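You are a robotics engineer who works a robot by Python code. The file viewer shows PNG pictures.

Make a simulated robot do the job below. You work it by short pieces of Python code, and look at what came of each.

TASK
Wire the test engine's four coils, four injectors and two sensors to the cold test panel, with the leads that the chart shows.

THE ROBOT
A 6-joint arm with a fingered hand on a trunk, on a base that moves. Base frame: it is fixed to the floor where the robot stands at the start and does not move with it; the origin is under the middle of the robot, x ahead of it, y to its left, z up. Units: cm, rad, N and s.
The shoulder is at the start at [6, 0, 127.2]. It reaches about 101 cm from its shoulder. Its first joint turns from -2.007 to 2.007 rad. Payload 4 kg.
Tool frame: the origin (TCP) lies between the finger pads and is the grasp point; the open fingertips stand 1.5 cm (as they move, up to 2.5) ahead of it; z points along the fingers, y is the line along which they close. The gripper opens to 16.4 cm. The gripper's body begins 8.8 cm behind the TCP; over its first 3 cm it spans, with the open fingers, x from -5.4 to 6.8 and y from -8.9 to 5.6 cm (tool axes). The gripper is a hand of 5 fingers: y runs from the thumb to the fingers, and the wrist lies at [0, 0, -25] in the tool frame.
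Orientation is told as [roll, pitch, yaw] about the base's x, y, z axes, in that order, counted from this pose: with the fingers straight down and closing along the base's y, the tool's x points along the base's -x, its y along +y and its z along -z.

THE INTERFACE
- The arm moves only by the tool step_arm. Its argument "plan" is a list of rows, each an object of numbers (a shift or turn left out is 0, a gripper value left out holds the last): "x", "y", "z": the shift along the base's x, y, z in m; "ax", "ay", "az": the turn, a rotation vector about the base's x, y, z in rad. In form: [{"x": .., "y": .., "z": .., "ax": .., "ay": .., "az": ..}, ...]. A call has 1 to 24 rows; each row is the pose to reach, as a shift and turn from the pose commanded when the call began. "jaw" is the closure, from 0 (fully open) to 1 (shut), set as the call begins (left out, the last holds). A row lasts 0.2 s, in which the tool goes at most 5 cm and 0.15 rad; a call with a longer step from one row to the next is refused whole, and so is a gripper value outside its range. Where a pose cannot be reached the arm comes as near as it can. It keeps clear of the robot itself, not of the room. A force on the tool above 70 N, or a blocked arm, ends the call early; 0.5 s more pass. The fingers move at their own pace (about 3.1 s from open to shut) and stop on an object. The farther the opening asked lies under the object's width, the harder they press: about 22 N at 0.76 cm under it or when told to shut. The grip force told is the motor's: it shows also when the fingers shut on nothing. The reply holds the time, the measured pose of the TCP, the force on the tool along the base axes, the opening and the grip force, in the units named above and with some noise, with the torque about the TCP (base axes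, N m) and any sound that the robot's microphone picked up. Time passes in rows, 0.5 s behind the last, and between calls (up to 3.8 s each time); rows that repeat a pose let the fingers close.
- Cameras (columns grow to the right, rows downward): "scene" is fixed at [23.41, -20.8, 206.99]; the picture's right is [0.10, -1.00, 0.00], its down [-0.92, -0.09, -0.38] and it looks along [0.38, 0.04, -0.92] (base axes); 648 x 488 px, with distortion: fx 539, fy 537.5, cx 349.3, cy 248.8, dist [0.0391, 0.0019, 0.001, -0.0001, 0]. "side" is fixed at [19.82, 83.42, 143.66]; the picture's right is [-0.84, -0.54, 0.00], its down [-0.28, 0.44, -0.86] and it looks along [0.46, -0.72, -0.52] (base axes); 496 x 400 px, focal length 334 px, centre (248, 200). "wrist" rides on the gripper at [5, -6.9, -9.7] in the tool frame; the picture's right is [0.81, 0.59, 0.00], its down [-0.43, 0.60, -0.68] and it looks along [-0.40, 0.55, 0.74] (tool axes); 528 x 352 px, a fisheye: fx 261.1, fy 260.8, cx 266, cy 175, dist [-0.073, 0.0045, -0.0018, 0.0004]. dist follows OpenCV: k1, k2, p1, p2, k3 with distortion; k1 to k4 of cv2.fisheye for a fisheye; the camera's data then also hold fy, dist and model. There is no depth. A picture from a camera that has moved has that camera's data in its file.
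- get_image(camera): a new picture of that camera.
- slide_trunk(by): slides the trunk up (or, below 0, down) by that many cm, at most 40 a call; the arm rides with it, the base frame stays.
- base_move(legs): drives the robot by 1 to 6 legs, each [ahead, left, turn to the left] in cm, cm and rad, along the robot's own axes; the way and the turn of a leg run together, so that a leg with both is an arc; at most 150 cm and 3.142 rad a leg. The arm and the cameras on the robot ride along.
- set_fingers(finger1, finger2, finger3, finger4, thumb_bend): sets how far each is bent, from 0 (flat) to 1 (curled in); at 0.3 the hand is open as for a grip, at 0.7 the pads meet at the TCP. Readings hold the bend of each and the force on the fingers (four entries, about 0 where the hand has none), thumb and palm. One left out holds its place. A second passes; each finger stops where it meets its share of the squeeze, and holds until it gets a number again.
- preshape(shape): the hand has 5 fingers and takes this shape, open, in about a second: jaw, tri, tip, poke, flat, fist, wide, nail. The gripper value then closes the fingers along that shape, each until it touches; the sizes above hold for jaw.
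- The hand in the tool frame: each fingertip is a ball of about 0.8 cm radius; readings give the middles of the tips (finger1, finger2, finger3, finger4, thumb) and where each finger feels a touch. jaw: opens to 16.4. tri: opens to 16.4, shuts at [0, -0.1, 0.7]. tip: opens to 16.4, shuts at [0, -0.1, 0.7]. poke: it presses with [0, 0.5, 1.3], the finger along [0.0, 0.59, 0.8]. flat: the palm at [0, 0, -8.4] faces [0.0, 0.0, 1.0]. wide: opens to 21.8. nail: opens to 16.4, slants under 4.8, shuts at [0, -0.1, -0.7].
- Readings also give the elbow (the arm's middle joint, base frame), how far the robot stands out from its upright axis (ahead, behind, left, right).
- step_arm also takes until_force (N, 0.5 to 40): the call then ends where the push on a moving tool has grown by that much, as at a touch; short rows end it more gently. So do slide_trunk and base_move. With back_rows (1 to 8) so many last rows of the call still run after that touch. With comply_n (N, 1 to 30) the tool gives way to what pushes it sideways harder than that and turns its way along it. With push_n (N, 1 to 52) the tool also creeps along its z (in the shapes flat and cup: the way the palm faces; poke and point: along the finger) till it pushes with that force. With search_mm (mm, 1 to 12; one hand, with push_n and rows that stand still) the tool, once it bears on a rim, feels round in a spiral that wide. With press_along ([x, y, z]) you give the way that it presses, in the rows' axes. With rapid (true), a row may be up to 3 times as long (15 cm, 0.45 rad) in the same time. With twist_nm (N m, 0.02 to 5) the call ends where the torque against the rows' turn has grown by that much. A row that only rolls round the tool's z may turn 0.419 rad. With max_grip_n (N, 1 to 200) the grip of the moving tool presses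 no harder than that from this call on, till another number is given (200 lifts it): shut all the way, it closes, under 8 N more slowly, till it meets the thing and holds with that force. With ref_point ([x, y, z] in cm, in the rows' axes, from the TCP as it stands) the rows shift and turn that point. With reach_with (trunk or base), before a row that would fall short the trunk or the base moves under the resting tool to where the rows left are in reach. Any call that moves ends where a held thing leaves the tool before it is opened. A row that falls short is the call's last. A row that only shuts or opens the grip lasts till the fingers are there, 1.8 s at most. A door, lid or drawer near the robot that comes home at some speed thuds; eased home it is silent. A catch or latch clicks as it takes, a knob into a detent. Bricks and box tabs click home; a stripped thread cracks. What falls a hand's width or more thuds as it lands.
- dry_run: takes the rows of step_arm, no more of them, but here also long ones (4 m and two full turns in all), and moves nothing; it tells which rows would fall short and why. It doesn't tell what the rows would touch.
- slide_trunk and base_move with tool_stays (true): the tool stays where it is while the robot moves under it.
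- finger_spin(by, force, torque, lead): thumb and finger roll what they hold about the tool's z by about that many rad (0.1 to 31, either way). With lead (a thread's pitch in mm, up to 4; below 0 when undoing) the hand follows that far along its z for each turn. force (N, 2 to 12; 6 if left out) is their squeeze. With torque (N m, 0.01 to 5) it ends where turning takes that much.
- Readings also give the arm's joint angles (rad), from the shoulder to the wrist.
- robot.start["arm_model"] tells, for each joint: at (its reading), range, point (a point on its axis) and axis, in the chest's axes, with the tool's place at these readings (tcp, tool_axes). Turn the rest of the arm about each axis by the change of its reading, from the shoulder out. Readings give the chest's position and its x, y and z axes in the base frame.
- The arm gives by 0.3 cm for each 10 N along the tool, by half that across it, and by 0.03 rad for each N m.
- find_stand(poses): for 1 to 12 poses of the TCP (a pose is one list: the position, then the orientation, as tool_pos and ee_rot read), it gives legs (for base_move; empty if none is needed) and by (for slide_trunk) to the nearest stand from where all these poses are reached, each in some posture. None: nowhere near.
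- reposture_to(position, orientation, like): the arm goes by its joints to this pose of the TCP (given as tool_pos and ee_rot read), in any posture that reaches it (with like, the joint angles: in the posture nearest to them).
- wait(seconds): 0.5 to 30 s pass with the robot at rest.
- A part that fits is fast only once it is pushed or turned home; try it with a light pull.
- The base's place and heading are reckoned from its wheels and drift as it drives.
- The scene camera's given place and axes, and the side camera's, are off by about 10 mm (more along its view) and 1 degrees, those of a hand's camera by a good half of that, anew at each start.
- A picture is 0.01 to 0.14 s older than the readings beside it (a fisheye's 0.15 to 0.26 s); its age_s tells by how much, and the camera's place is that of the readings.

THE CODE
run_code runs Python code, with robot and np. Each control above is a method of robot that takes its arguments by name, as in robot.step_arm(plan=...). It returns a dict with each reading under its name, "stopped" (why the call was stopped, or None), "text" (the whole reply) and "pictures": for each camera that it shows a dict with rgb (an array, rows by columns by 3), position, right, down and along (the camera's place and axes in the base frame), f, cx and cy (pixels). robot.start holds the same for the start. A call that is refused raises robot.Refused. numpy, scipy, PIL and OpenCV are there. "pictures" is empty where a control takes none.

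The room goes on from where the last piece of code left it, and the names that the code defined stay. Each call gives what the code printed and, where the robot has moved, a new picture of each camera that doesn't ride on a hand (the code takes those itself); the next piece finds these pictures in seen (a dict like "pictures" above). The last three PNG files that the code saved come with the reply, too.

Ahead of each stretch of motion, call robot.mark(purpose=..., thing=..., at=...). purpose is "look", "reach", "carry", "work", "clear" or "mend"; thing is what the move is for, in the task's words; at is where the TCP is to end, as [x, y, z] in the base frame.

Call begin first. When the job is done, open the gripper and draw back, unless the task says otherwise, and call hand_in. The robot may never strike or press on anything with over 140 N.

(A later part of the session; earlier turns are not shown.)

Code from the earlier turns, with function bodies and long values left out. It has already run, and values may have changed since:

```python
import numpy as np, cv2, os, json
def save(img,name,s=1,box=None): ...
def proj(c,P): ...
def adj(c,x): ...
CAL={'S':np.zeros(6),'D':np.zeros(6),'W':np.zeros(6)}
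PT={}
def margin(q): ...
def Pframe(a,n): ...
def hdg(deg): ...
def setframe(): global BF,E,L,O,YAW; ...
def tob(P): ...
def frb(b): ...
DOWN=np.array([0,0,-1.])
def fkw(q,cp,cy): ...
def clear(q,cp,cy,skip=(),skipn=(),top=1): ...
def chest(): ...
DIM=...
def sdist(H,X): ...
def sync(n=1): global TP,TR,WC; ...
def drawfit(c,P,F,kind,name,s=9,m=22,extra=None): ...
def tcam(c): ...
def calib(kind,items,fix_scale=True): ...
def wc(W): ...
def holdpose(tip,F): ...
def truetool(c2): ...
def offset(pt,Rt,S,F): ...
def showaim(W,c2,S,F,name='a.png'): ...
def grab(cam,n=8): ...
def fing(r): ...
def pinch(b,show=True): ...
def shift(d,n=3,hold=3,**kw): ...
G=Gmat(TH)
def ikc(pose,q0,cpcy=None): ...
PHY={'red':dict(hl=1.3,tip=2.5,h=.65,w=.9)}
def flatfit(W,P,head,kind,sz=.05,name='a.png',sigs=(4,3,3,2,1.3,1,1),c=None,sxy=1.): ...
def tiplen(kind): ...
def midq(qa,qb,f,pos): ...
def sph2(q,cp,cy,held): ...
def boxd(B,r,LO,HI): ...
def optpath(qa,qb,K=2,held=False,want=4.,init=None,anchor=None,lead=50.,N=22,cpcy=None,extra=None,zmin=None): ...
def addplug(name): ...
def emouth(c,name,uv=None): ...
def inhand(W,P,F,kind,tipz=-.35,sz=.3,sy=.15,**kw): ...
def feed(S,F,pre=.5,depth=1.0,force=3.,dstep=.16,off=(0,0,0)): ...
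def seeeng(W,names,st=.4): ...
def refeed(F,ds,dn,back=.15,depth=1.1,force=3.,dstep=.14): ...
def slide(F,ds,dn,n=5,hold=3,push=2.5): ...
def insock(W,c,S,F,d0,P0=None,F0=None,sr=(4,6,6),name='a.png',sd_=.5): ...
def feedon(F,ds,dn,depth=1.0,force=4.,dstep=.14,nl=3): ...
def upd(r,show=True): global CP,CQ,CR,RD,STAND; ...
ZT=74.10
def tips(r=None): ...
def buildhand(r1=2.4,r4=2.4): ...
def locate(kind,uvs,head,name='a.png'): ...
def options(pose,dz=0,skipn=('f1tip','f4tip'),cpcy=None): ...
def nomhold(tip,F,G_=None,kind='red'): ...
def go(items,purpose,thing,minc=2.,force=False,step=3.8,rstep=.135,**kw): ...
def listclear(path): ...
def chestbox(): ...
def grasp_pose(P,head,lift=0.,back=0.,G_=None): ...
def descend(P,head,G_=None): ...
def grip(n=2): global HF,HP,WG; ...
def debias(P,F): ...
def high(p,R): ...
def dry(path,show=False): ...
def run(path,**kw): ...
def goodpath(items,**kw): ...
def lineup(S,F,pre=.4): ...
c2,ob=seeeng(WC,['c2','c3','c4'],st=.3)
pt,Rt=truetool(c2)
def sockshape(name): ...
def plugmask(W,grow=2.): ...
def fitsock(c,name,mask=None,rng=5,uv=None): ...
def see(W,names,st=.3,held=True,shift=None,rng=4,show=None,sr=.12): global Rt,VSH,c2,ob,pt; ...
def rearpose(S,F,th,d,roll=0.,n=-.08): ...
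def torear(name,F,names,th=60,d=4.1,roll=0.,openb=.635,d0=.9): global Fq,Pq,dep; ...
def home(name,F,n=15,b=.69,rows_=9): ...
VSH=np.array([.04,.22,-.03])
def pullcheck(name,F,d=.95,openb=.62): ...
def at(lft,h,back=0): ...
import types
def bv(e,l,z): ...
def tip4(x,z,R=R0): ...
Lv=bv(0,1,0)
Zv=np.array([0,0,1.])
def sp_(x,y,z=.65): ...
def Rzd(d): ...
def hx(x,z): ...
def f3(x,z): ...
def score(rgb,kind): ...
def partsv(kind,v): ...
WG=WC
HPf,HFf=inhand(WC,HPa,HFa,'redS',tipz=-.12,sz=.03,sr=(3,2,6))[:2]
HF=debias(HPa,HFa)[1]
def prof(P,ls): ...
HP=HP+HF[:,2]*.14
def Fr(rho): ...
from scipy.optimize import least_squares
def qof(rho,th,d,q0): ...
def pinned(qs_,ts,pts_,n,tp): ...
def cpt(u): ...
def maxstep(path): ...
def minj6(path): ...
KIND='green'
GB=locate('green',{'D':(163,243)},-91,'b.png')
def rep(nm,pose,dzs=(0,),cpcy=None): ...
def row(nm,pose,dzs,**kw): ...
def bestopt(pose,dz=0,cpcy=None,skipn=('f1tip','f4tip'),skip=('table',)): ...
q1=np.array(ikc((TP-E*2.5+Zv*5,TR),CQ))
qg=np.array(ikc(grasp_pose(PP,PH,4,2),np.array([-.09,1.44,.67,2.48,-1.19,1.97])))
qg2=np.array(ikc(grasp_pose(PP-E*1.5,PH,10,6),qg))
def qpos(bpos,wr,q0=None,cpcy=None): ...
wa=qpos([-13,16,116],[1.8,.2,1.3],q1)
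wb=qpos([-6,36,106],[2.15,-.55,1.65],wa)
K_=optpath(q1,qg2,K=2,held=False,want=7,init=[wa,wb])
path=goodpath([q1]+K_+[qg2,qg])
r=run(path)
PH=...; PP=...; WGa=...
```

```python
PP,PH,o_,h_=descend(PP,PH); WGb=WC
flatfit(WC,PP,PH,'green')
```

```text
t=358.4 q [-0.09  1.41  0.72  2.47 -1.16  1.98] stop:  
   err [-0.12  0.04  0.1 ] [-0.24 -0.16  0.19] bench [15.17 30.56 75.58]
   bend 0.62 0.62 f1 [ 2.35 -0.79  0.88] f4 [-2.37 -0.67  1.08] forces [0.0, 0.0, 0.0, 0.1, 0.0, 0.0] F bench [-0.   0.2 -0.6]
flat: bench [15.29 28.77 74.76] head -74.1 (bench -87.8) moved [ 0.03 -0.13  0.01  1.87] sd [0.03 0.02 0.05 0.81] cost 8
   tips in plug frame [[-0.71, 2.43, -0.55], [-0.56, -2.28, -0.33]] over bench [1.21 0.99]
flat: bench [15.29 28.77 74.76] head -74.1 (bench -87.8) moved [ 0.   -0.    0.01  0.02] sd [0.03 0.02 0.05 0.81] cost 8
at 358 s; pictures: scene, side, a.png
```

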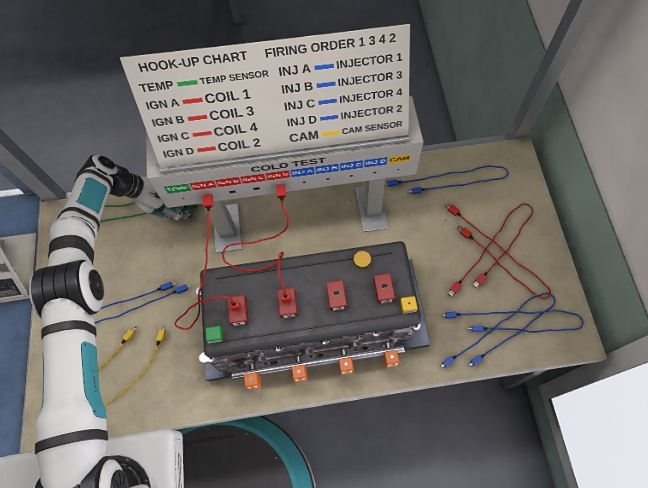

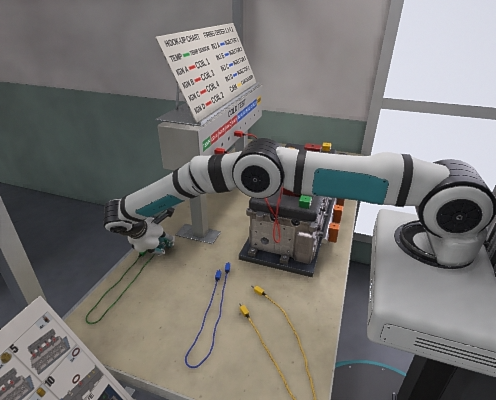

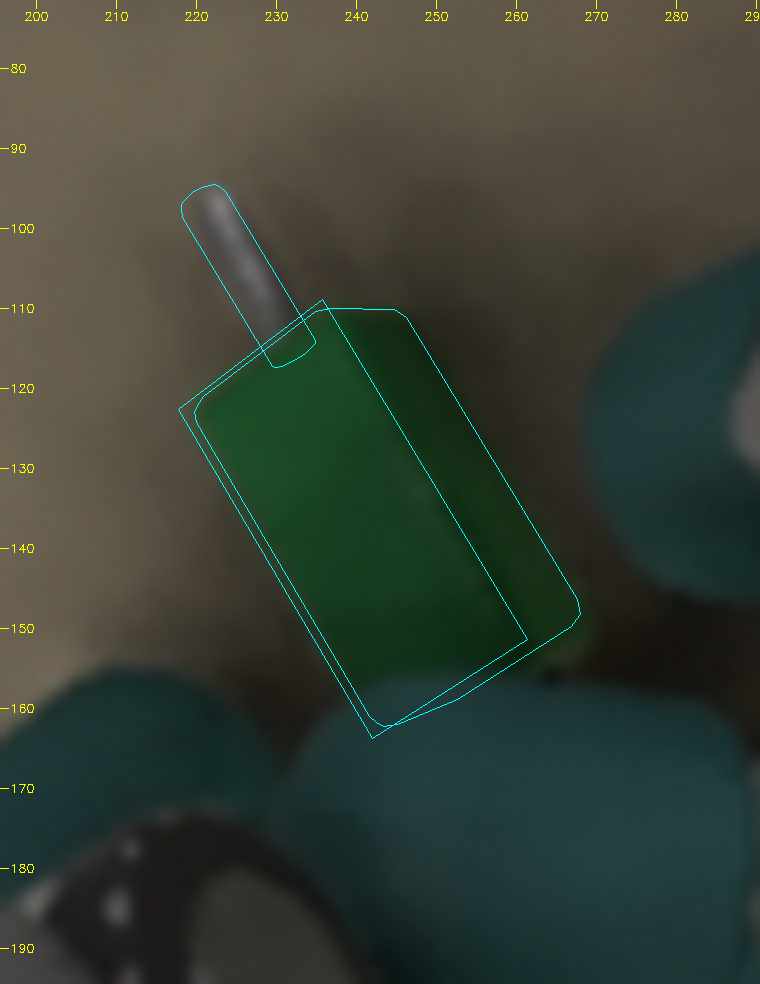

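```python
XG=-.3
r=shift(hdg(PH)*.35-Zv*.22,n=1,hold=1); sync(8); o=flatfit(WC,PP,PH,'green'); PP,PH=o[:2]; WGc=WC
def grip2(PP,PH,b2=.9):
    global HPf,HFf,HP,HF,WG,TIPZ
    pinch(.78); pinch(b2); sync(10); WG=WC
    t_=tips(); tw=(TR@t_.T).T+TP
    Pt=TR.T@(PP-TP); Ft=TR.T@Pframe(hdg(PH),DOWN); TIPZ=float(ZT+PHY[KIND]['h']-tw[:,2].mean())
    print('   tips over bench',(tw[:,2]-ZT).round(2),'TIPZ %.2f'%TIPZ)
    HPf,HFf=inhand(WC,Pt,Ft,KIND,tipz=TIPZ,sz=.08,sr=(3,1.5,6))[:2]; HP,HF=debias(HPf,HFf)
    drawfit(tcam(WC),HPf,HFf,KIND,'a.png',8)
grip2(PP,PH)
c=calib.__code__; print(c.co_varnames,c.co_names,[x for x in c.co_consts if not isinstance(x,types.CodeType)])
```

```text
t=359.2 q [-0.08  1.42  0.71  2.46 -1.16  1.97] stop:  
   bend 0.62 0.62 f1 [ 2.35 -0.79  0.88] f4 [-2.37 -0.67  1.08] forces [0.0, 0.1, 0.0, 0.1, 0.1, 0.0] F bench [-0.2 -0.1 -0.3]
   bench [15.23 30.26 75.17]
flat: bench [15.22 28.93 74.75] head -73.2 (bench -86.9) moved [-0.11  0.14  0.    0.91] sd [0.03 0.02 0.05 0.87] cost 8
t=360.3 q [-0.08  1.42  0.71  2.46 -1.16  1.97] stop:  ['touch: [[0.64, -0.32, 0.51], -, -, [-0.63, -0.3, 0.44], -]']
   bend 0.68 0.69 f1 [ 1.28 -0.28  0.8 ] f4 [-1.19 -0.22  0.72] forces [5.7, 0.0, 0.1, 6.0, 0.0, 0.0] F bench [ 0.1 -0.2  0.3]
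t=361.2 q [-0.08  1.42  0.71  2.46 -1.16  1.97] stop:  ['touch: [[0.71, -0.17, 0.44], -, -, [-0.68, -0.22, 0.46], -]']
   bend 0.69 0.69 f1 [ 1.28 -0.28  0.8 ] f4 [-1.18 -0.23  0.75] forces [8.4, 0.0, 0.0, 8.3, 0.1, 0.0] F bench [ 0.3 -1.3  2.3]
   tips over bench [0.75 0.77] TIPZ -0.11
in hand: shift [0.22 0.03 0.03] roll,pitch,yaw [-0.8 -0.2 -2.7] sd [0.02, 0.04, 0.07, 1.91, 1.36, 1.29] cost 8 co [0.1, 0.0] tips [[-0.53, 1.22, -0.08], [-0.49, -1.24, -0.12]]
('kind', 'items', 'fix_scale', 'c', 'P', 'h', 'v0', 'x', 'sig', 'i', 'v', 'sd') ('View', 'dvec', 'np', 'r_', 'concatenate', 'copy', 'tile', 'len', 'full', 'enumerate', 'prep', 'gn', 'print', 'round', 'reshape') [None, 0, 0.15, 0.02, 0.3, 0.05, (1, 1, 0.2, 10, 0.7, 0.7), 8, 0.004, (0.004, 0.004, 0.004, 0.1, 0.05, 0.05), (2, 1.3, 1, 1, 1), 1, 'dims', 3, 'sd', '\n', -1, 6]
at 361 s; pictures: scene, side, a.png
```

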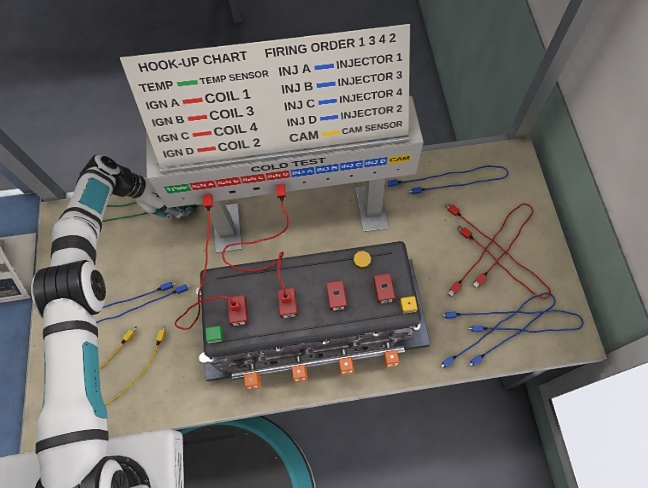

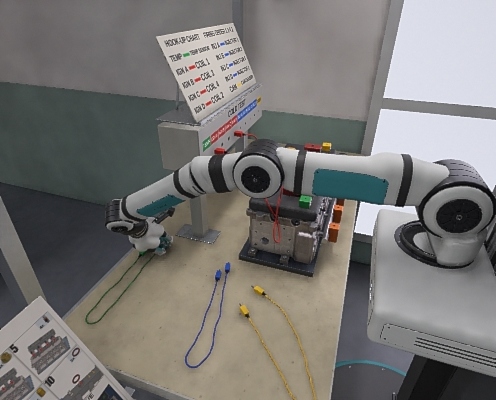

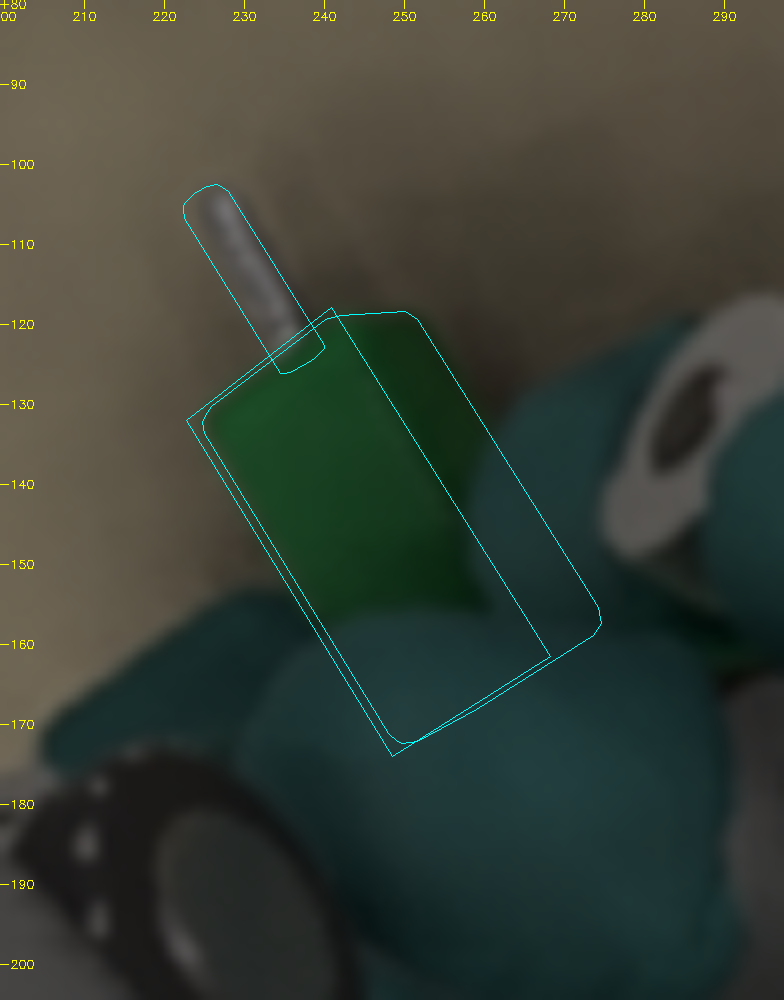

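```python
S=PT['temp']; FT_=Pframe(DOWN,hdg(-85+YAW))
cp,cy=chest(); cp2=cp+Zv*33
goal=holdpose(S+Zv*1.6,FT_)
qt=np.array(ikc(goal,np.array([-.1,.9,2.1,1.75,-.96,-.35]),(cp2,cy))); print(qt,margin(qt))
q1=np.array(ikc((TP+Zv*3+bv(-.5,1.5,0),TR),CQ))
q2=qpos([2,42,82],[2.35,-1.1,1.6],q1); print(q2)
path1=goodpath([q1,q2]); listclear(path1)
for dz in (10,20,33): print(dz,clear(q2,cp+Zv*dz,cy,skip=('chest',),top=2))
```

```text
[-0.11  1.16  2.25  1.38 -0.98  0.39] [1.85 1.48 0.31 1.48 0.43 2.62]
[-0.33  0.98  1.44  2.35 -1.1   1.6 ]
rows 9 margin 0.24 dq 0.14 q end [-0.33  0.98  1.44  2.35 -1.1   1.6 ] min clear [(1.9, 'table', 'f1tip', 0), (4.4, 'table', 'f4tip', 1)] end (5.7, 'table', 'f4tip', 8)
   way [[15, 31, 77], [14, 33, 80], [12, 35, 82], [10, 37, 83], [8, 39, 83], [6, 40, 83], [4, 41, 83], [3, 42, 82], [2, 42, 82]] min|j6| 1.100
0 [15. 31. 77.] [-0.09  1.38  0.74  2.47 -1.17  1.98] [(1.9, 'table', 'f1tip'), (7.0, 'postL', 'cam')]
2 [12. 35. 82.] [-0.17  1.18  1.01  2.45 -1.17  1.94] [(6.3, 'table', 'f4tip'), (7.7, 'frameL', 'wrist')]
4 [ 8. 39. 83.] [-0.24  1.06  1.22  2.42 -1.15  1.83] [(7.5, 'table', 'f4tip'), (7.6, 'frameL', 'wrist')]
6 [ 4. 41. 83.] [-0.29  1.01  1.36  2.38 -1.12  1.7 ] [(6.8, 'table', 'f4tip'), (7.4, 'board2', 'wrist')]
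8 [ 2. 42. 82.] [-0.33  0.98  1.44  2.35 -1.1   1.6 ] [(5.7, 'table', 'f4tip'), (6.4, 'board2', 'wrist')]
10 [(10.8, 'frameL', 'wrist'), (12.2, 'board2', 'wrist')]
20 [(10.8, 'frameL', 'wrist'), (11.4, 'panel', 'f1tip')]
33 [(10.8, 'frameL', 'wrist'), (11.4, 'panel', 'f1tip')]
at 361 s; pictures: scene, side
```

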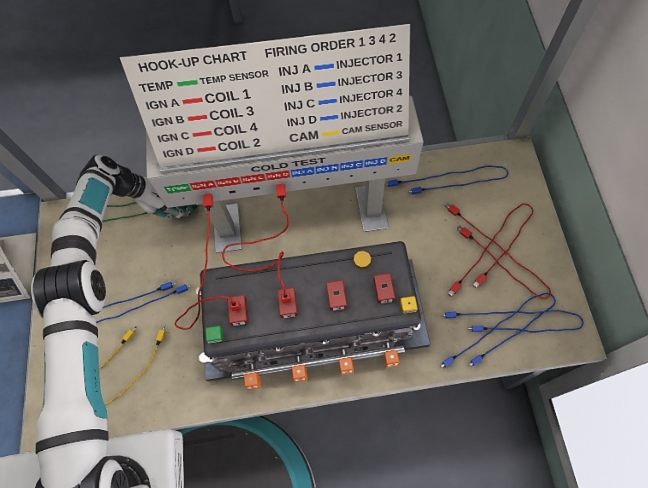

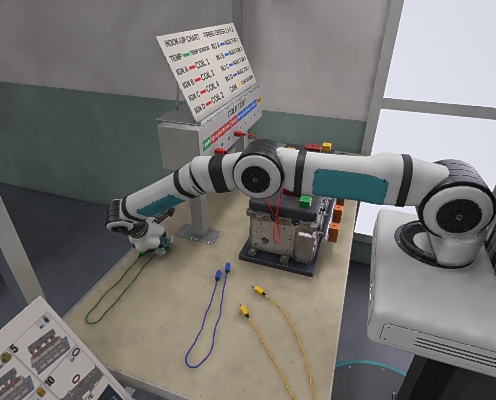

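```python
robot.mark(purpose='carry',thing='green lead to the temp sensor',at=holdpose(S-Zv*.8,FT_)[0].round(1).tolist())
r=run(path1)
if r['arrived']:
    r=upd(robot.slide_trunk(by=32.5)); fing(r); sync(8); chestbox(); print(tob(TP),RD['chest position'])
    save(WC['rgb'],'w.png',2)
```

```text
t=363.3 q [-0.33  0.98  1.44  2.35 -1.1   1.6 ] stop:  ['touch: [[0.64, -0.21, 0.47], -, -, [-0.74, -0.11, 0.41], -]']
   err [-0.12 -0.21 -0.07] [-0.13  0.17 -0.14] bench [ 1.83 41.82 81.93]
t=367.8 q [-0.33  0.98  1.45  2.35 -1.1   1.6 ] stop:  ['touch: [[0.61, -0.2, 0.49], -, -, [-0.61, -0.15, 0.49], -]']
   bend 0.69 0.69 f1 [ 1.32 -0.18  0.82] f4 [-1.15 -0.14  0.71] forces [7.4, 0.1, 0.0, 7.5, 0.1, 0.0] F bench [-0.1 -1.1  0.1]
[  1.92  42.01 114.41] [10.91, 18.51, 144.92]
at 369 s; pictures: scene, side, w.png
```

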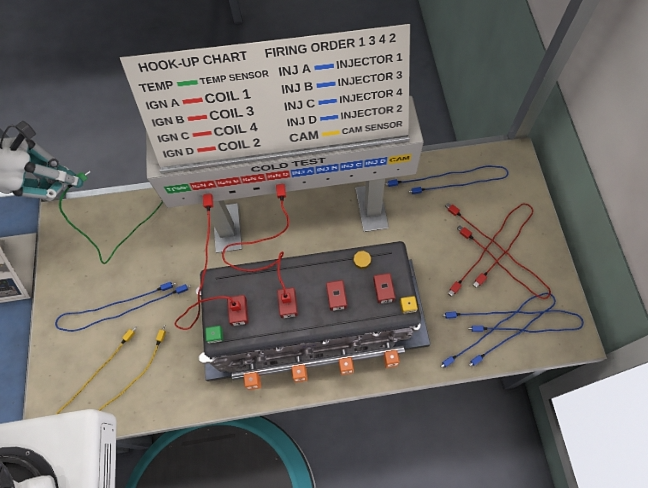

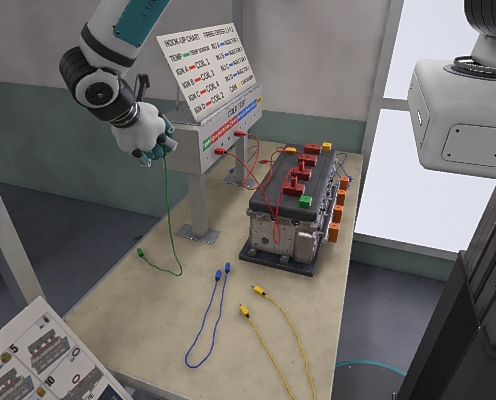

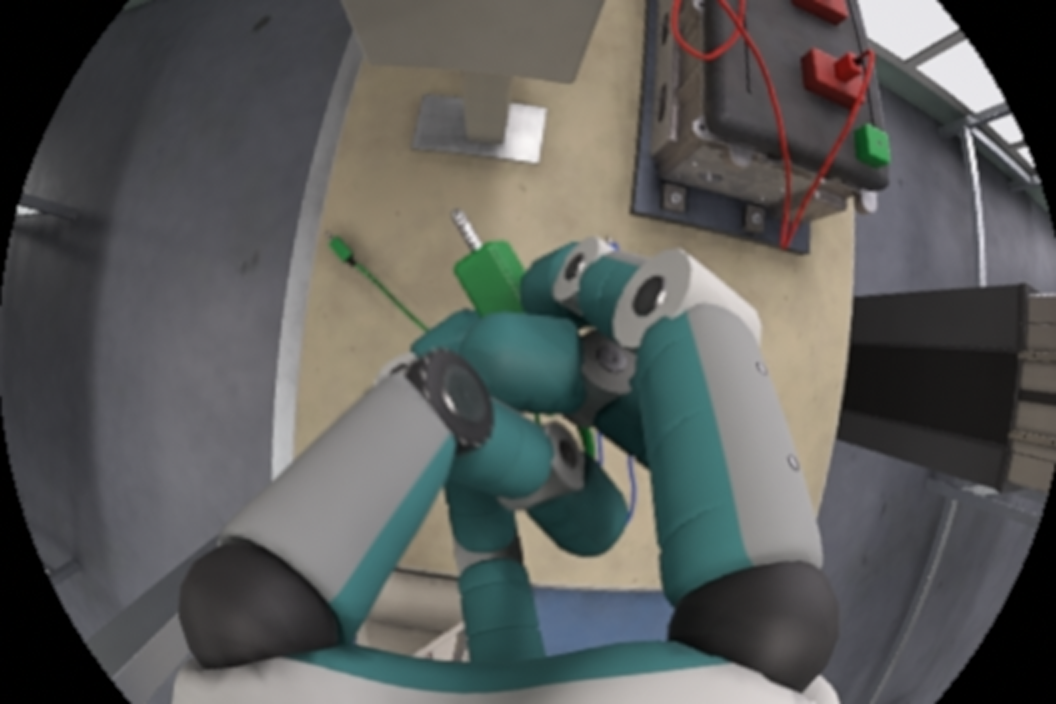

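```python
HPf,HFf=inhand(WC,HPf,HFf,KIND,tipz=TIPZ,sz=.05,sr=(3,1.5,6))[:2]; HP,HF=debias(HPf,HFf); drawfit(tcam(WC),HPf,HFf,KIND,'a.png',8)
goal=holdpose(S+Zv*1.6,FT_)
qt=np.array(ikc(goal,qt)); qt2=np.array(ikc((goal[0]+Zv*5+bv(-.7,2.5,0),goal[1]),qt))
qw=qpos([-29,36,112],CQ[3:]*.35+qt[3:]*.65); print(qw,qt)
path=goodpath([qw,qt2,qt]); listclear(path)
for p,R in path[::2]:
    a=R@HF[:,0]; print(tob(p).round(0),np.array([a@E,a@Lv,a[2]]).round(2))
```

```text
in hand: shift [ 0.13 -0.    0.08] roll,pitch,yaw [-5.6 -1.3  0.6] sd [0.01, 0.02, 0.05, 1.15, 1.11, 0.75] cost 38 co [-0.07, 0.0] tips [[-0.44, 1.33, 0.06], [-0.57, -1.13, -0.24]]
[-0.72  0.86  2.45  1.82 -0.99  0.71] [-0.09  1.12  2.21  1.53 -0.93  0.23]
rows 23 margin 0.11 dq 0.16 q end [-0.09  1.12  2.21  1.53 -0.93  0.23] min clear [(1.9, 'loop2', 'f1dip', 22), (3.1, 'loop2', 'f1dip', 21)] end (1.9, 'loop2', 'f1dip', 22)
   way [[0, 43, 114], [-8, 44, 112], [-15, 43, 111], [-21, 42, 111], [-26, 39, 112], [-28, 37, 112], [-30, 36, 113], [-30, 35, 113], [-29, 36, 112], [-28, 31, 110], [-28, 24, 107], [-28, 21, 102]] min|j6| 0.917
0 [ -0.  43. 114.] [-0.35  0.98  1.49  2.34 -1.1   1.6 ] [(12.1, 'frameL', 'wrist'), (12.1, 'panel', 'f1tip')]
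2 [ -8.  44. 112.] [-0.45  0.95  1.69  2.31 -1.1   1.58] [(15.5, 'panel', 'f1tip'), (18.5, 'ch1', 'f1tip')]
4 [-15.  43. 111.] [-0.54  0.92  1.89  2.26 -1.1   1.54] [(18.9, 'loop1', 'f4tip'), (19.5, 'panel', 'f1tip')]
6 [-21.  42. 111.] [-0.61  0.89  2.06  2.2  -1.09  1.46] [(17.5, 'loop1', 'f4tip'), (19.2, 'loop2', 'f1tip')]
8 [-26.  39. 112.] [-0.66  0.88  2.21  2.13 -1.07  1.36] [(16.2, 'chest', 'wrist'), (16.4, 'loop1', 'f4tip')]
10 [-28.  37. 112.] [-0.69  0.87  2.32  2.06 -1.06  1.23] [(11.8, 'chest', 'wrist'), (16.5, 'loop1', 'f4tip')]
12 [-30.  36. 113.] [-0.71  0.86  2.4   1.98 -1.04  1.07] [(8.9, 'chest', 'wrist'), (16.8, 'loop1', 'f4tip')]
14 [-30.  35. 113.] [-0.71  0.86  2.44  1.9  -1.01  0.89] [(7.3, 'chest', 'wrist'), (16.8, 'loop1', 'f4tip')]
16 [-29.  36. 112.] [-0.71  0.86  2.45  1.81 -0.99  0.69] [(6.9, 'chest', 'wrist'), (16.2, 'loop1', 'f4tip')]
18 [-28.  31. 110.] [-0.47  0.89  2.41  1.74 -0.95  0.39] [(11.1, 'loop2', 'f1tip'), (11.2, 'chest', 'wrist')]
20 [-28.  24. 107.] [-0.17  0.97  2.33  1.65 -0.92  0.17] [(6.0, 'loop2', 'f1tip'), (7.2, 'Pc1', 'f1tip')]
22 [-28.  21. 102.] [-0.09  1.12  2.21  1.53 -0.93  0.23] [(1.9, 'loop2', 'f1dip'), (3.5, 'temp', 'f1tip')]
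[ -0.  43. 114.] [ 0.61 -0.79 -0.06]
[ -8.  44. 112.] [ 0.7  -0.71 -0.1 ]
[-15.  43. 111.] [ 0.79 -0.59 -0.17]
[-21.  42. 111.] [ 0.84 -0.47 -0.27]
[-26.  39. 112.] [ 0.85 -0.35 -0.39]
[-28.  37. 112.] [ 0.81 -0.24 -0.54]
[-30.  36. 113.] [ 0.72 -0.14 -0.68]
[-30.  35. 113.] [ 0.59 -0.06 -0.81]
[-29.  36. 112.] [ 0.42  0.   -0.91]
[-28.  31. 110.] [ 0.18 -0.02 -0.98]
[-28.  24. 107.] [-0. -0. -1.]
[-28.  21. 102.] [-0.  0. -1.]
at 369 s; pictures: scene, side, a.png
```

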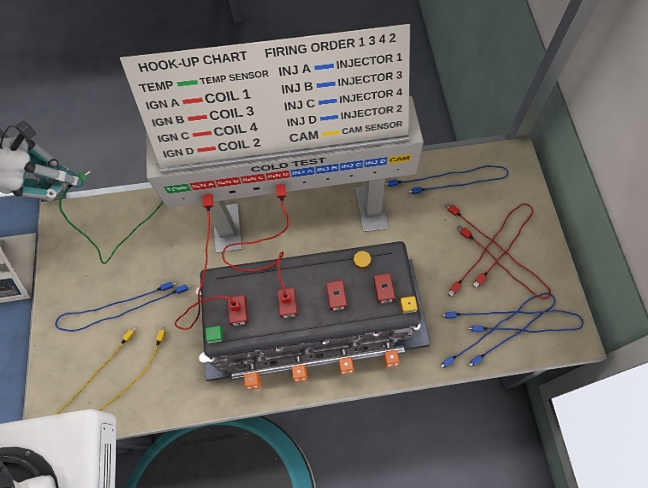

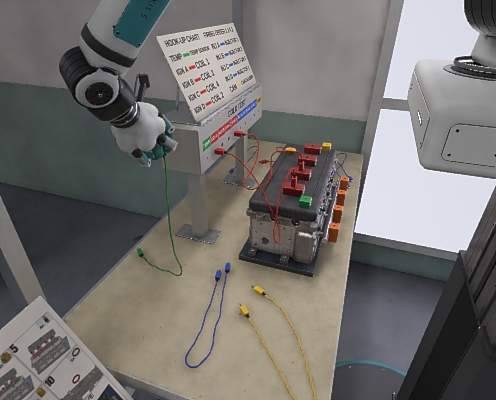

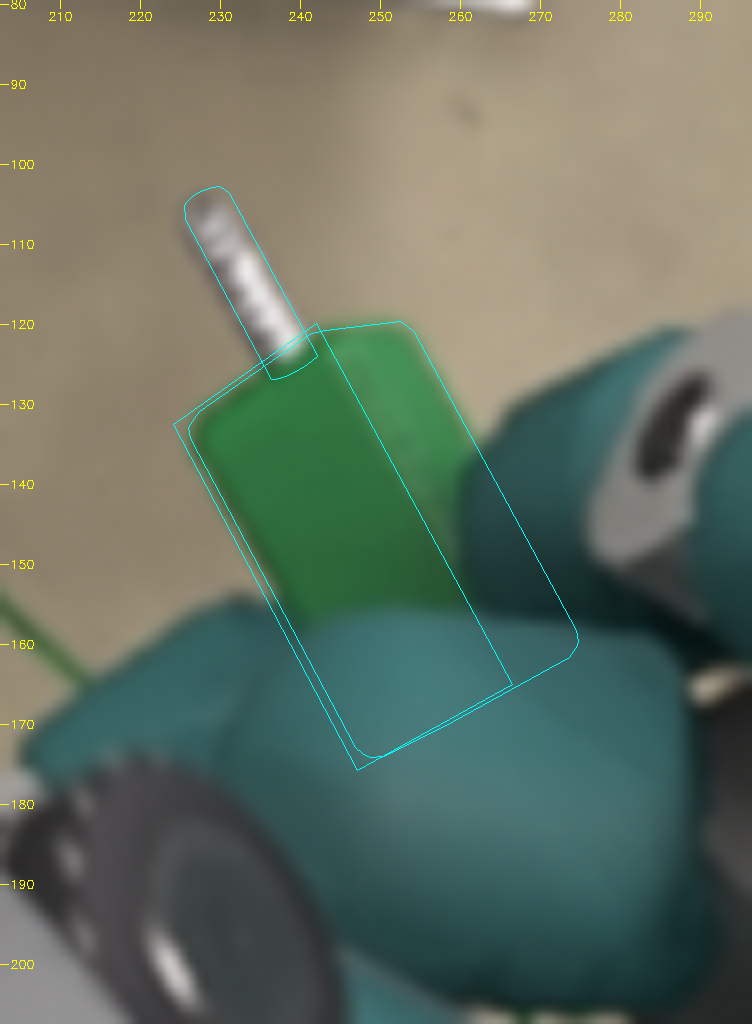

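```python
Pa=frb(np.array([15.29,28.9,74.76])); Pb=frb(np.array([15.29,28.77,74.76])); Pc=frb(np.array([15.22,28.93,74.76]))
items=[(wc(WGa),Pa,-76.0),(wc(WGb),Pb,-75.5),(wc(WGc),Pc,-75.5)]
old=dict(DIM['green'])
try:
    res=calib('green',items); print(res)
except Exception as e:
    import traceback; traceback.print_exc()
print(DIM['green'])
```

```text
green dims [2.75 1.31 1.41 1.39 0.17 0.35 0.15 0.1 ] sd [0.03 0.02 0.06 0.08 0.02 0.15 0.03 0.05] 
 [[ 88.85  27.33  74.77 -75.72   0.31   0.  ]
 [ 88.85  27.25  74.82 -74.96   0.26   0.  ]
 [ 88.77  27.38  74.77 -74.35   0.     0.  ]]
[  2.75   1.31   1.41   1.39   0.17   0.35   0.15   0.1   88.85  27.33  74.77 -75.72   0.31   0.    88.85  27.25  74.82 -74.96   0.26   0.    88.77  27.38  74.77 -74.35   0.     0.  ]
{'b': [2.6, 1.3, 1.3], 't': [1.4, 0.35, 0.35], 'rb': 0.14, 'rt': 0.1}
at 369 s; pictures: none, as the robot has not moved
```

```python
for k in ('green','yellow'): DIM[k]={'b':[2.74,1.33,1.38],'t':[1.36,.35,.35],'rb':.16,'rt':.1}; PHY[k]={'hl':1.3,'tip':2.72,'h':.65,'w':.65}
HPf,HFf=inhand(WC,HPf,G,KIND,tipz=TIPZ,sz=.05,sr=(1.5,1.5,6))[:2]; HP,HF=debias(HPf,HFf)
goal=holdpose(S+Zv*1.6,FT_)
qt=np.array(ikc(goal,qt)); qt2=np.array(ikc((goal[0]+Zv*5+bv(-.7,2.5,0),goal[1]),qt))
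qw=qpos([-27,36,111],CQ[3:]*.35+qt[3:]*.65)
path=goodpath([qw,qt2,qt])
r=run(path); fing(r); sync(10); save(WC['rgb'],'w.png',2)
```

```text
in hand: shift [ 0.06 -0.    0.1 ] roll,pitch,yaw [-1.9 -1.4  0.3] sd [0.01, 0.02, 0.05, 0.93, 1.08, 0.7] cost 38 co [-0.51, 0.0] tips [[-0.38, 1.33, -0.04], [-0.49, -1.14, -0.18]]
rows 23 margin 0.16 dq 0.14 q end [-0.09  1.13  2.25  1.44 -0.95  0.28] min clear [(2.0, 'loop2', 'f1dip', 22), (3.2, 'loop2', 'f1dip', 21)] end (2.0, 'loop2', 'f1dip', 22)
   way [[0, 43, 114], [-7, 44, 112], [-14, 43, 111], [-20, 41, 111], [-24, 39, 111], [-26, 37, 112], [-28, 36, 112], [-28, 35, 112], [-27, 36, 111], [-27, 31, 109], [-28, 24, 106], [-28, 21, 101]] min|j6| 0.925
t=373.8 q [-0.09  1.13  2.24  1.46 -0.95  0.26] stop:  ['touch: [[0.83, -0.18, 0.51], -, -, [-0.67, -0.16, 0.44], -]']
   err [ 0.04  0.18 -0.28] [-0.41  0.53 -0.09] bench [-27.63  21.41 101.19]
   bend 0.69 0.69 f1 [ 1.24 -0.12  0.77] f4 [-1.19 -0.25  0.68] forces [7.4, 0.0, 0.0, 7.5, 0.0, 0.0] F bench [-0.1 -0.6  0.1]
at 374 s; pictures: scene, side, w.png
```

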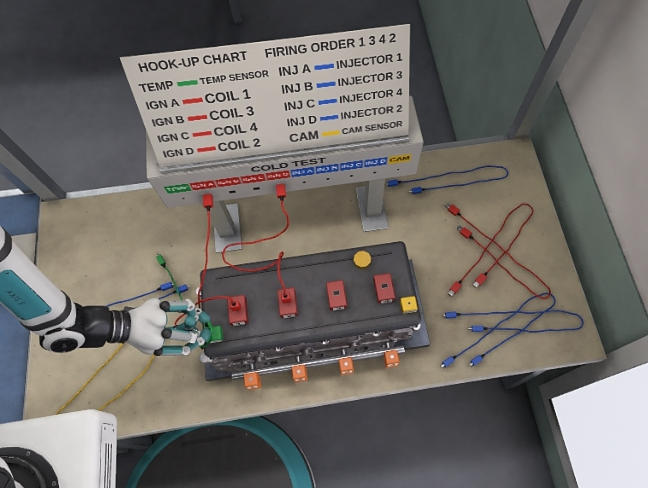

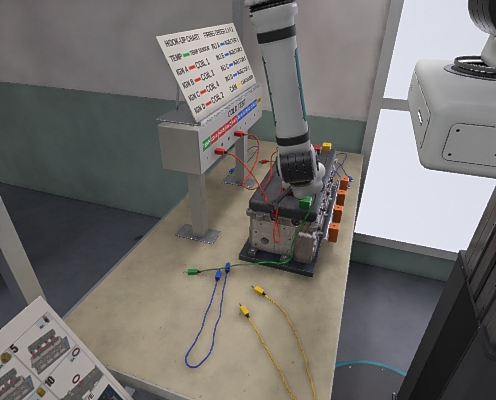

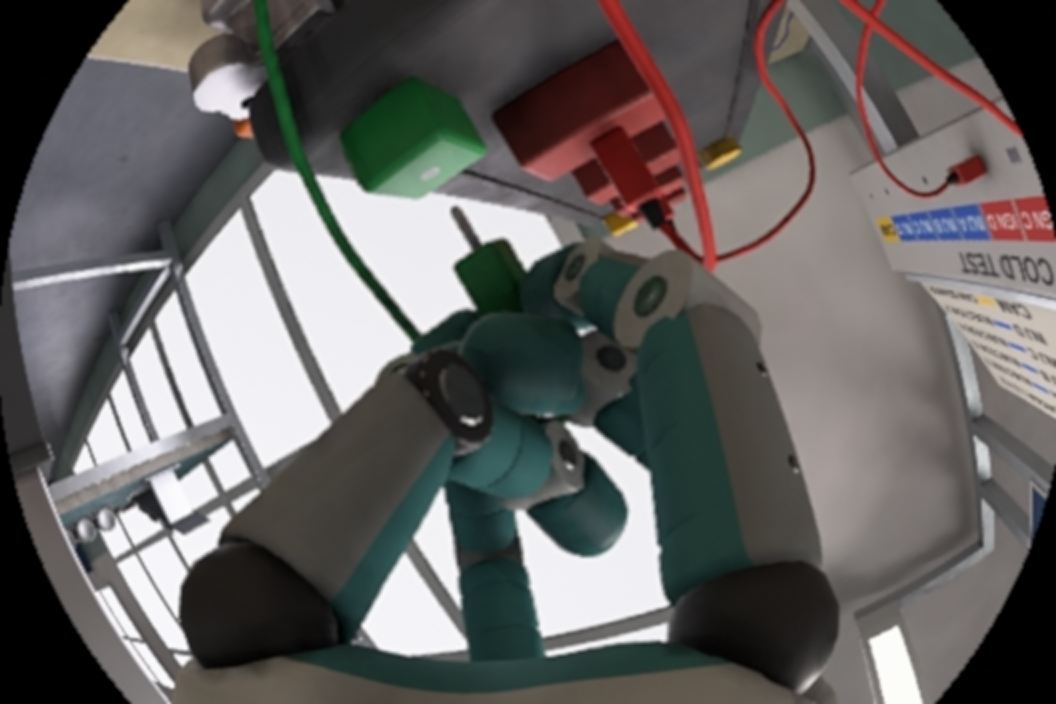

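```python
HPf,HFf=inhand(WC,HPf,HFf,KIND,tipz=TIPZ,sz=.05,sr=(1.5,1.5,6))[:2]; HP,HF=debias(HPf,HFf)
print(VSH)
see(WC,['temp'],st=.2,show='b.png'); offset(pt,Rt,S,FT_); showaim(WC,c2,S,FT_,'a.png')
S_=grab('scene',24); Sc_=adj(S_,CAL['S'])
drawfit(Sc_,pt+Rt@HP,Rt@HF,KIND,'c.png',16,m=18,extra=[proj(Sc_,S)[0]])
```

```text
in hand: shift [0.07 0.06 0.06] roll,pitch,yaw [1.1 2.4 0.2] sd [0.01, 0.02, 0.04, 0.55, 0.55, 0.29] cost 39 co [0.18, 0.0] tips [[-0.46, 1.18, -0.1], [-0.41, -1.25, -0.2]]
[0.05 0.21 0.02]
   total view shift [0.05 0.21 0.02]
tip from socket (along,side,down) [-1.34  0.19 -0.56] angles [ 3.1  3.5 -0.8]
at 374 s; pictures: a.png, c.png
```

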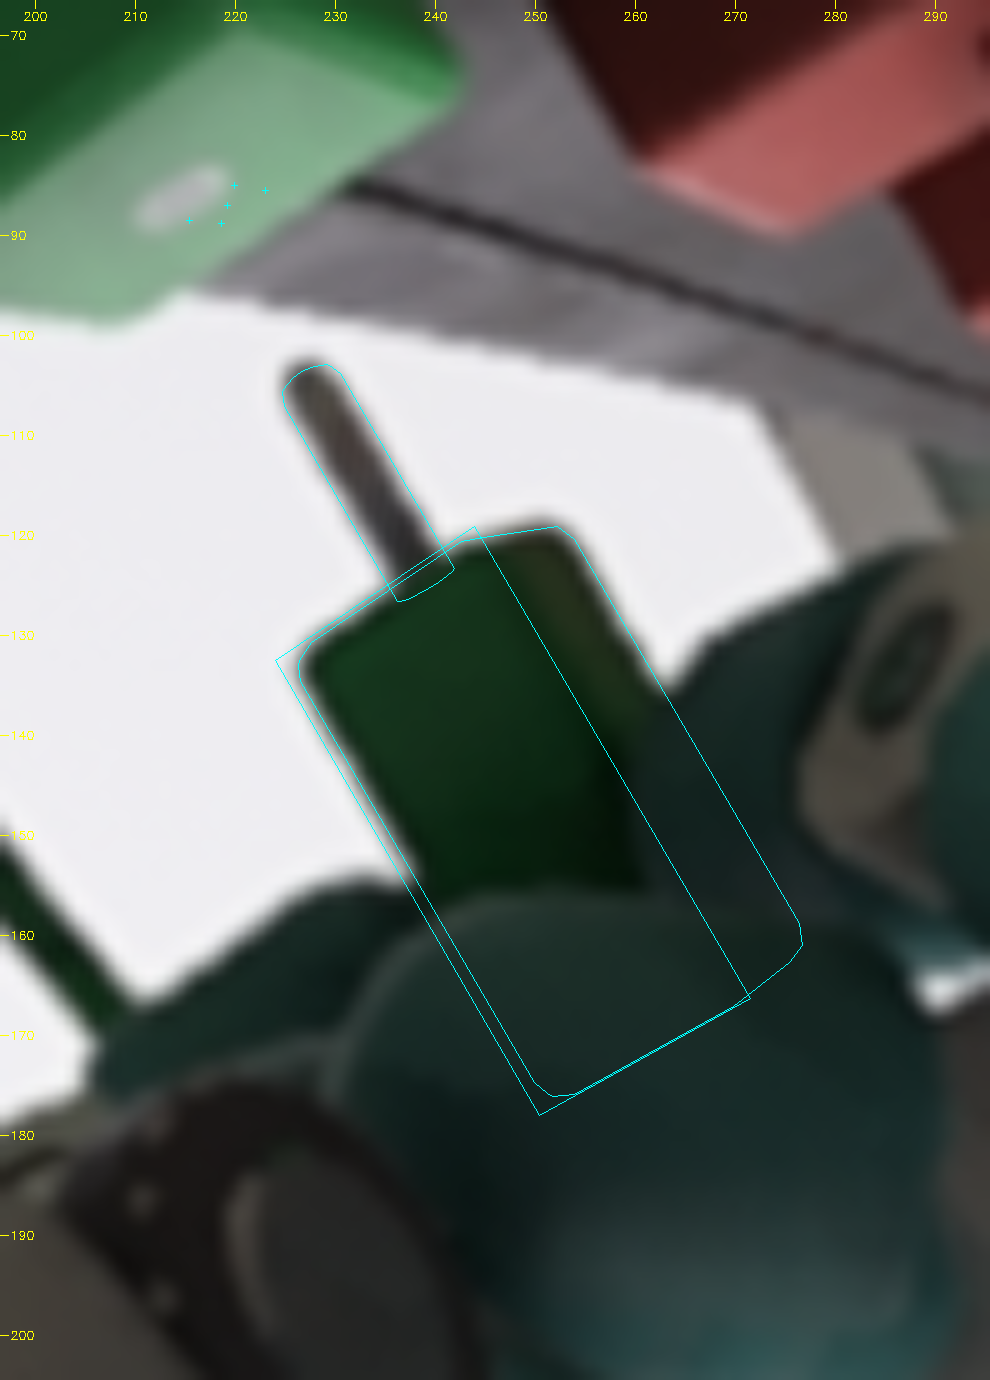

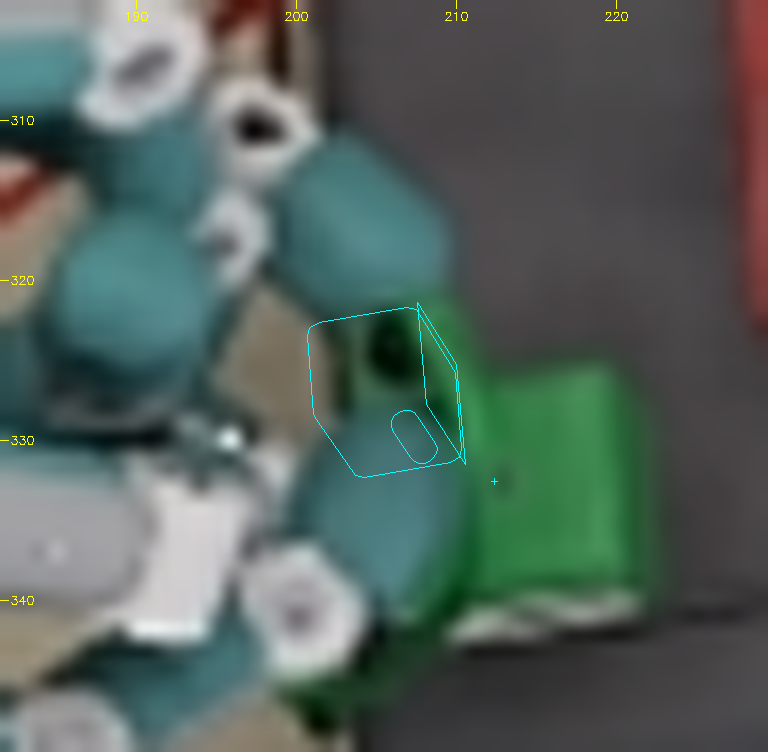

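```python
def chroma(im,name):
    R_,G_,B_=im[...,0],im[...,1],im[...,2]
    if name=='temp': return G_-(R_+B_)/2
    if name=='cam': return (R_+G_)/2-B_
    return R_-B_
def holeuv(c,name,uv=None,rad=.55,mask=None,it=4):
    """centre of a grey socket on a coloured block, by its lack of colour"""
    im=c['f32'] if 'f32' in c else c['rgb'].astype(float); ch=chroma(im,name); S=PT[name]
    th=np.linspace(0,2*np.pi,24,endpoint=False); u0=proj(c,S)[0]
    ring=lambda r: proj(c,np.array([S+r*(np.cos(t)*E+np.sin(t)*Lv) for t in th]))-u0
    uv=np.array(u0 if uv is None else uv,float)
    for _ in range(it):
        x0,y0=np.round(uv).astype(int); yy,xx=np.mgrid[y0-16:y0+17,x0-16:x0+17]; X=np.c_[xx.ravel(),yy.ravel()].astype(float)
        d=sdist(cv2.convexHull((ring(.35)+uv).astype(np.float32))[:,0].astype(float),X) if False else np.array([-cv2.pointPolygonTest(cv2.convexHull((ring(.33)+uv).astype(np.float32)),(float(a),float(b)),True) for a,b in X])
        v=ch[yy,xx].ravel(); ok=np.ones(len(v),bool) if mask is None else ~mask[yy,xx].ravel()
        g=2.2 if c['model']!='pinhole' and c['f']<300 else 1.3
        bg=(d>g)&(d<g+1.6)&ok; A=np.c_[np.ones(bg.sum()),X[bg]-uv]; co=np.linalg.lstsq(A,v[bg],rcond=None)[0]
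        ins=(d<=g)&ok; w=np.clip(1-v[ins]/(np.c_[np.ones(ins.sum()),X[ins]-uv]@co),0,None)**1.5
        uv=(X[ins]*w[:,None]).sum(0)/w.sum()
    return uv
uw=holeuv(wc(WC),'temp',(214.6,86.4)); us=holeuv(Sc_,'temp'); print(uw,us,proj(Sc_,S))
def fuse(W,obs,plug=None,st=.25,sp=.3,prior=None):
    """obs: socket name -> pixel in the hand camera; plug: (point in tool frame, its pixel in the scene picture less the socket's pixel offset)"""
    global VSH,c2,pt,Rt
    c=wc(W); B=np.array([E,Lv,Zv]); pr=np.array(VSH if prior is None else prior)
    p0,R0=truetool(c)
    def res(x):
        cc=dict(c,position=np.array(c['position'])+x@B); r=[(x-pr)/st]
        for k,uv in obs.items(): r.append((proj(cc,PT[k])[0]-uv)/.3)
        if plug is not None:
            for cam,tp_,uv in plug: r.append((proj(cam,p0+x@B+R0@tp_)[0]-uv)/sp)
        return np.concatenate(r)
    o=least_squares(res,pr); x=o.x; VSH=x; c2=dict(c,position=np.array(c['position'])+x@B); pt,Rt=p0+x@B,R0
    print('   fused view shift',x.round(2),'sd',np.sqrt(np.diag(np.linalg.inv(o.jac.T@o.jac))).round(2),'res',o.fun[3:].round(1))
HPf,HFf=inhand(WC,HPf,G,KIND,tipz=TIPZ,sz=.05,sr=(1.5,.35,6))[:2]; HP,HF=debias(HPf,HFf)
V0=VSH.copy(); see(WC,[],st=.2) if False else None
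back=HP-HF[:,0]*1.3
uvb=proj(Sc_,pt+Rt@back)[0]; print(uvb)
```

```text
[214.61  86.29] [212.61 332.65] [[212.41 332.59]]
in hand: shift [0.06 0.06 0.04] roll,pitch,yaw [ 1.1  0.4 -0.6] sd [0.01, 0.02, 0.04, 0.56, 0.3, 0.22] cost 39 co [0.14, 0.0] tips [[-0.47, 1.17, -0.07], [-0.39, -1.26, -0.17]]
[204.05 325.19]
at 374 s; pictures: none, as the robot has not moved
```

```python
fuse(WC,{'temp':uw},[(Sc_,back,np.array([205.95,324.9]))]); offset(pt,Rt,S,FT_)
lineup(S,FT_,.45); sync(10)
HPf,HFf=inhand(WC,HPf,G,KIND,tipz=TIPZ,sz=.05,sr=(1.5,.35,6))[:2]; HP,HF=debias(HPf,HFf)
fuse(WC,{},st=.1); uw=holeuv(c2,'temp',mask=plugmask(WC)); print(uw,proj(c2,S))
fuse(WC,{'temp':uw},st=.1); offset(pt,Rt,S,FT_); showaim(WC,c2,S,FT_,'a.png')
S_=grab('scene',24); Sc_=adj(S_,CAL['S'])
drawfit(Sc_,pt+Rt@HP,Rt@HF,KIND,'c.png',20,m=12,extra=[proj(Sc_,S)[0],proj(Sc_,pt+Rt@(HP-HF[:,0]*2.0))[0]])
```

```text
fused view shift [ 0.12 -0.19  0.07] sd [0.02 0.05 0.03] res [ 0.5 -0.1  0.1 -1.4]
tip from socket (along,side,down) [-1.4   0.19 -0.08] angles [ 3.1  1.5 -1.6]
t=375.7 q [-0.11  1.19  2.25  1.36 -1.    0.38] stop:  ['touch: [[0.82, -0.23, 0.5], -, -, [-0.63, -0.07, 0.39], -]']
   err [ 0.05 -0.07  0.09] [ 0.41 -0.41  0.24] bench [-27.93  21.32 100.32]
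   bend 0.69 0.69 f1 [ 1.24 -0.12  0.77] f4 [-1.19 -0.25  0.68] forces [7.5, 0.1, 0.0, 7.5, 0.0, 0.0] F bench [-0.3  0.6  0.5]
in hand: shift [0.05 0.06 0.04] roll,pitch,yaw [ 1.4  0.3 -0.1] sd [0.01, 0.02, 0.04, 0.54, 0.32, 0.21] cost 44 co [0.13, 0.0] tips [[-0.46, 1.18, -0.07], [-0.39, -1.25, -0.16]]
   fused view shift [ 0.12 -0.19  0.07] sd [0.1 0.1 0.1] res []
[225.9   98.69] [[221.18  97.25]]
   fused view shift [-0.03 -0.08 -0.12] sd [0.03 0.09 0.03] res [-0.4 -0.1]
tip from socket (along,side,down) [-0.36 -0.07 -0.06] angles [0.  0.2 1. ]
at 376 s; pictures: scene, side, a.png, c.png
```

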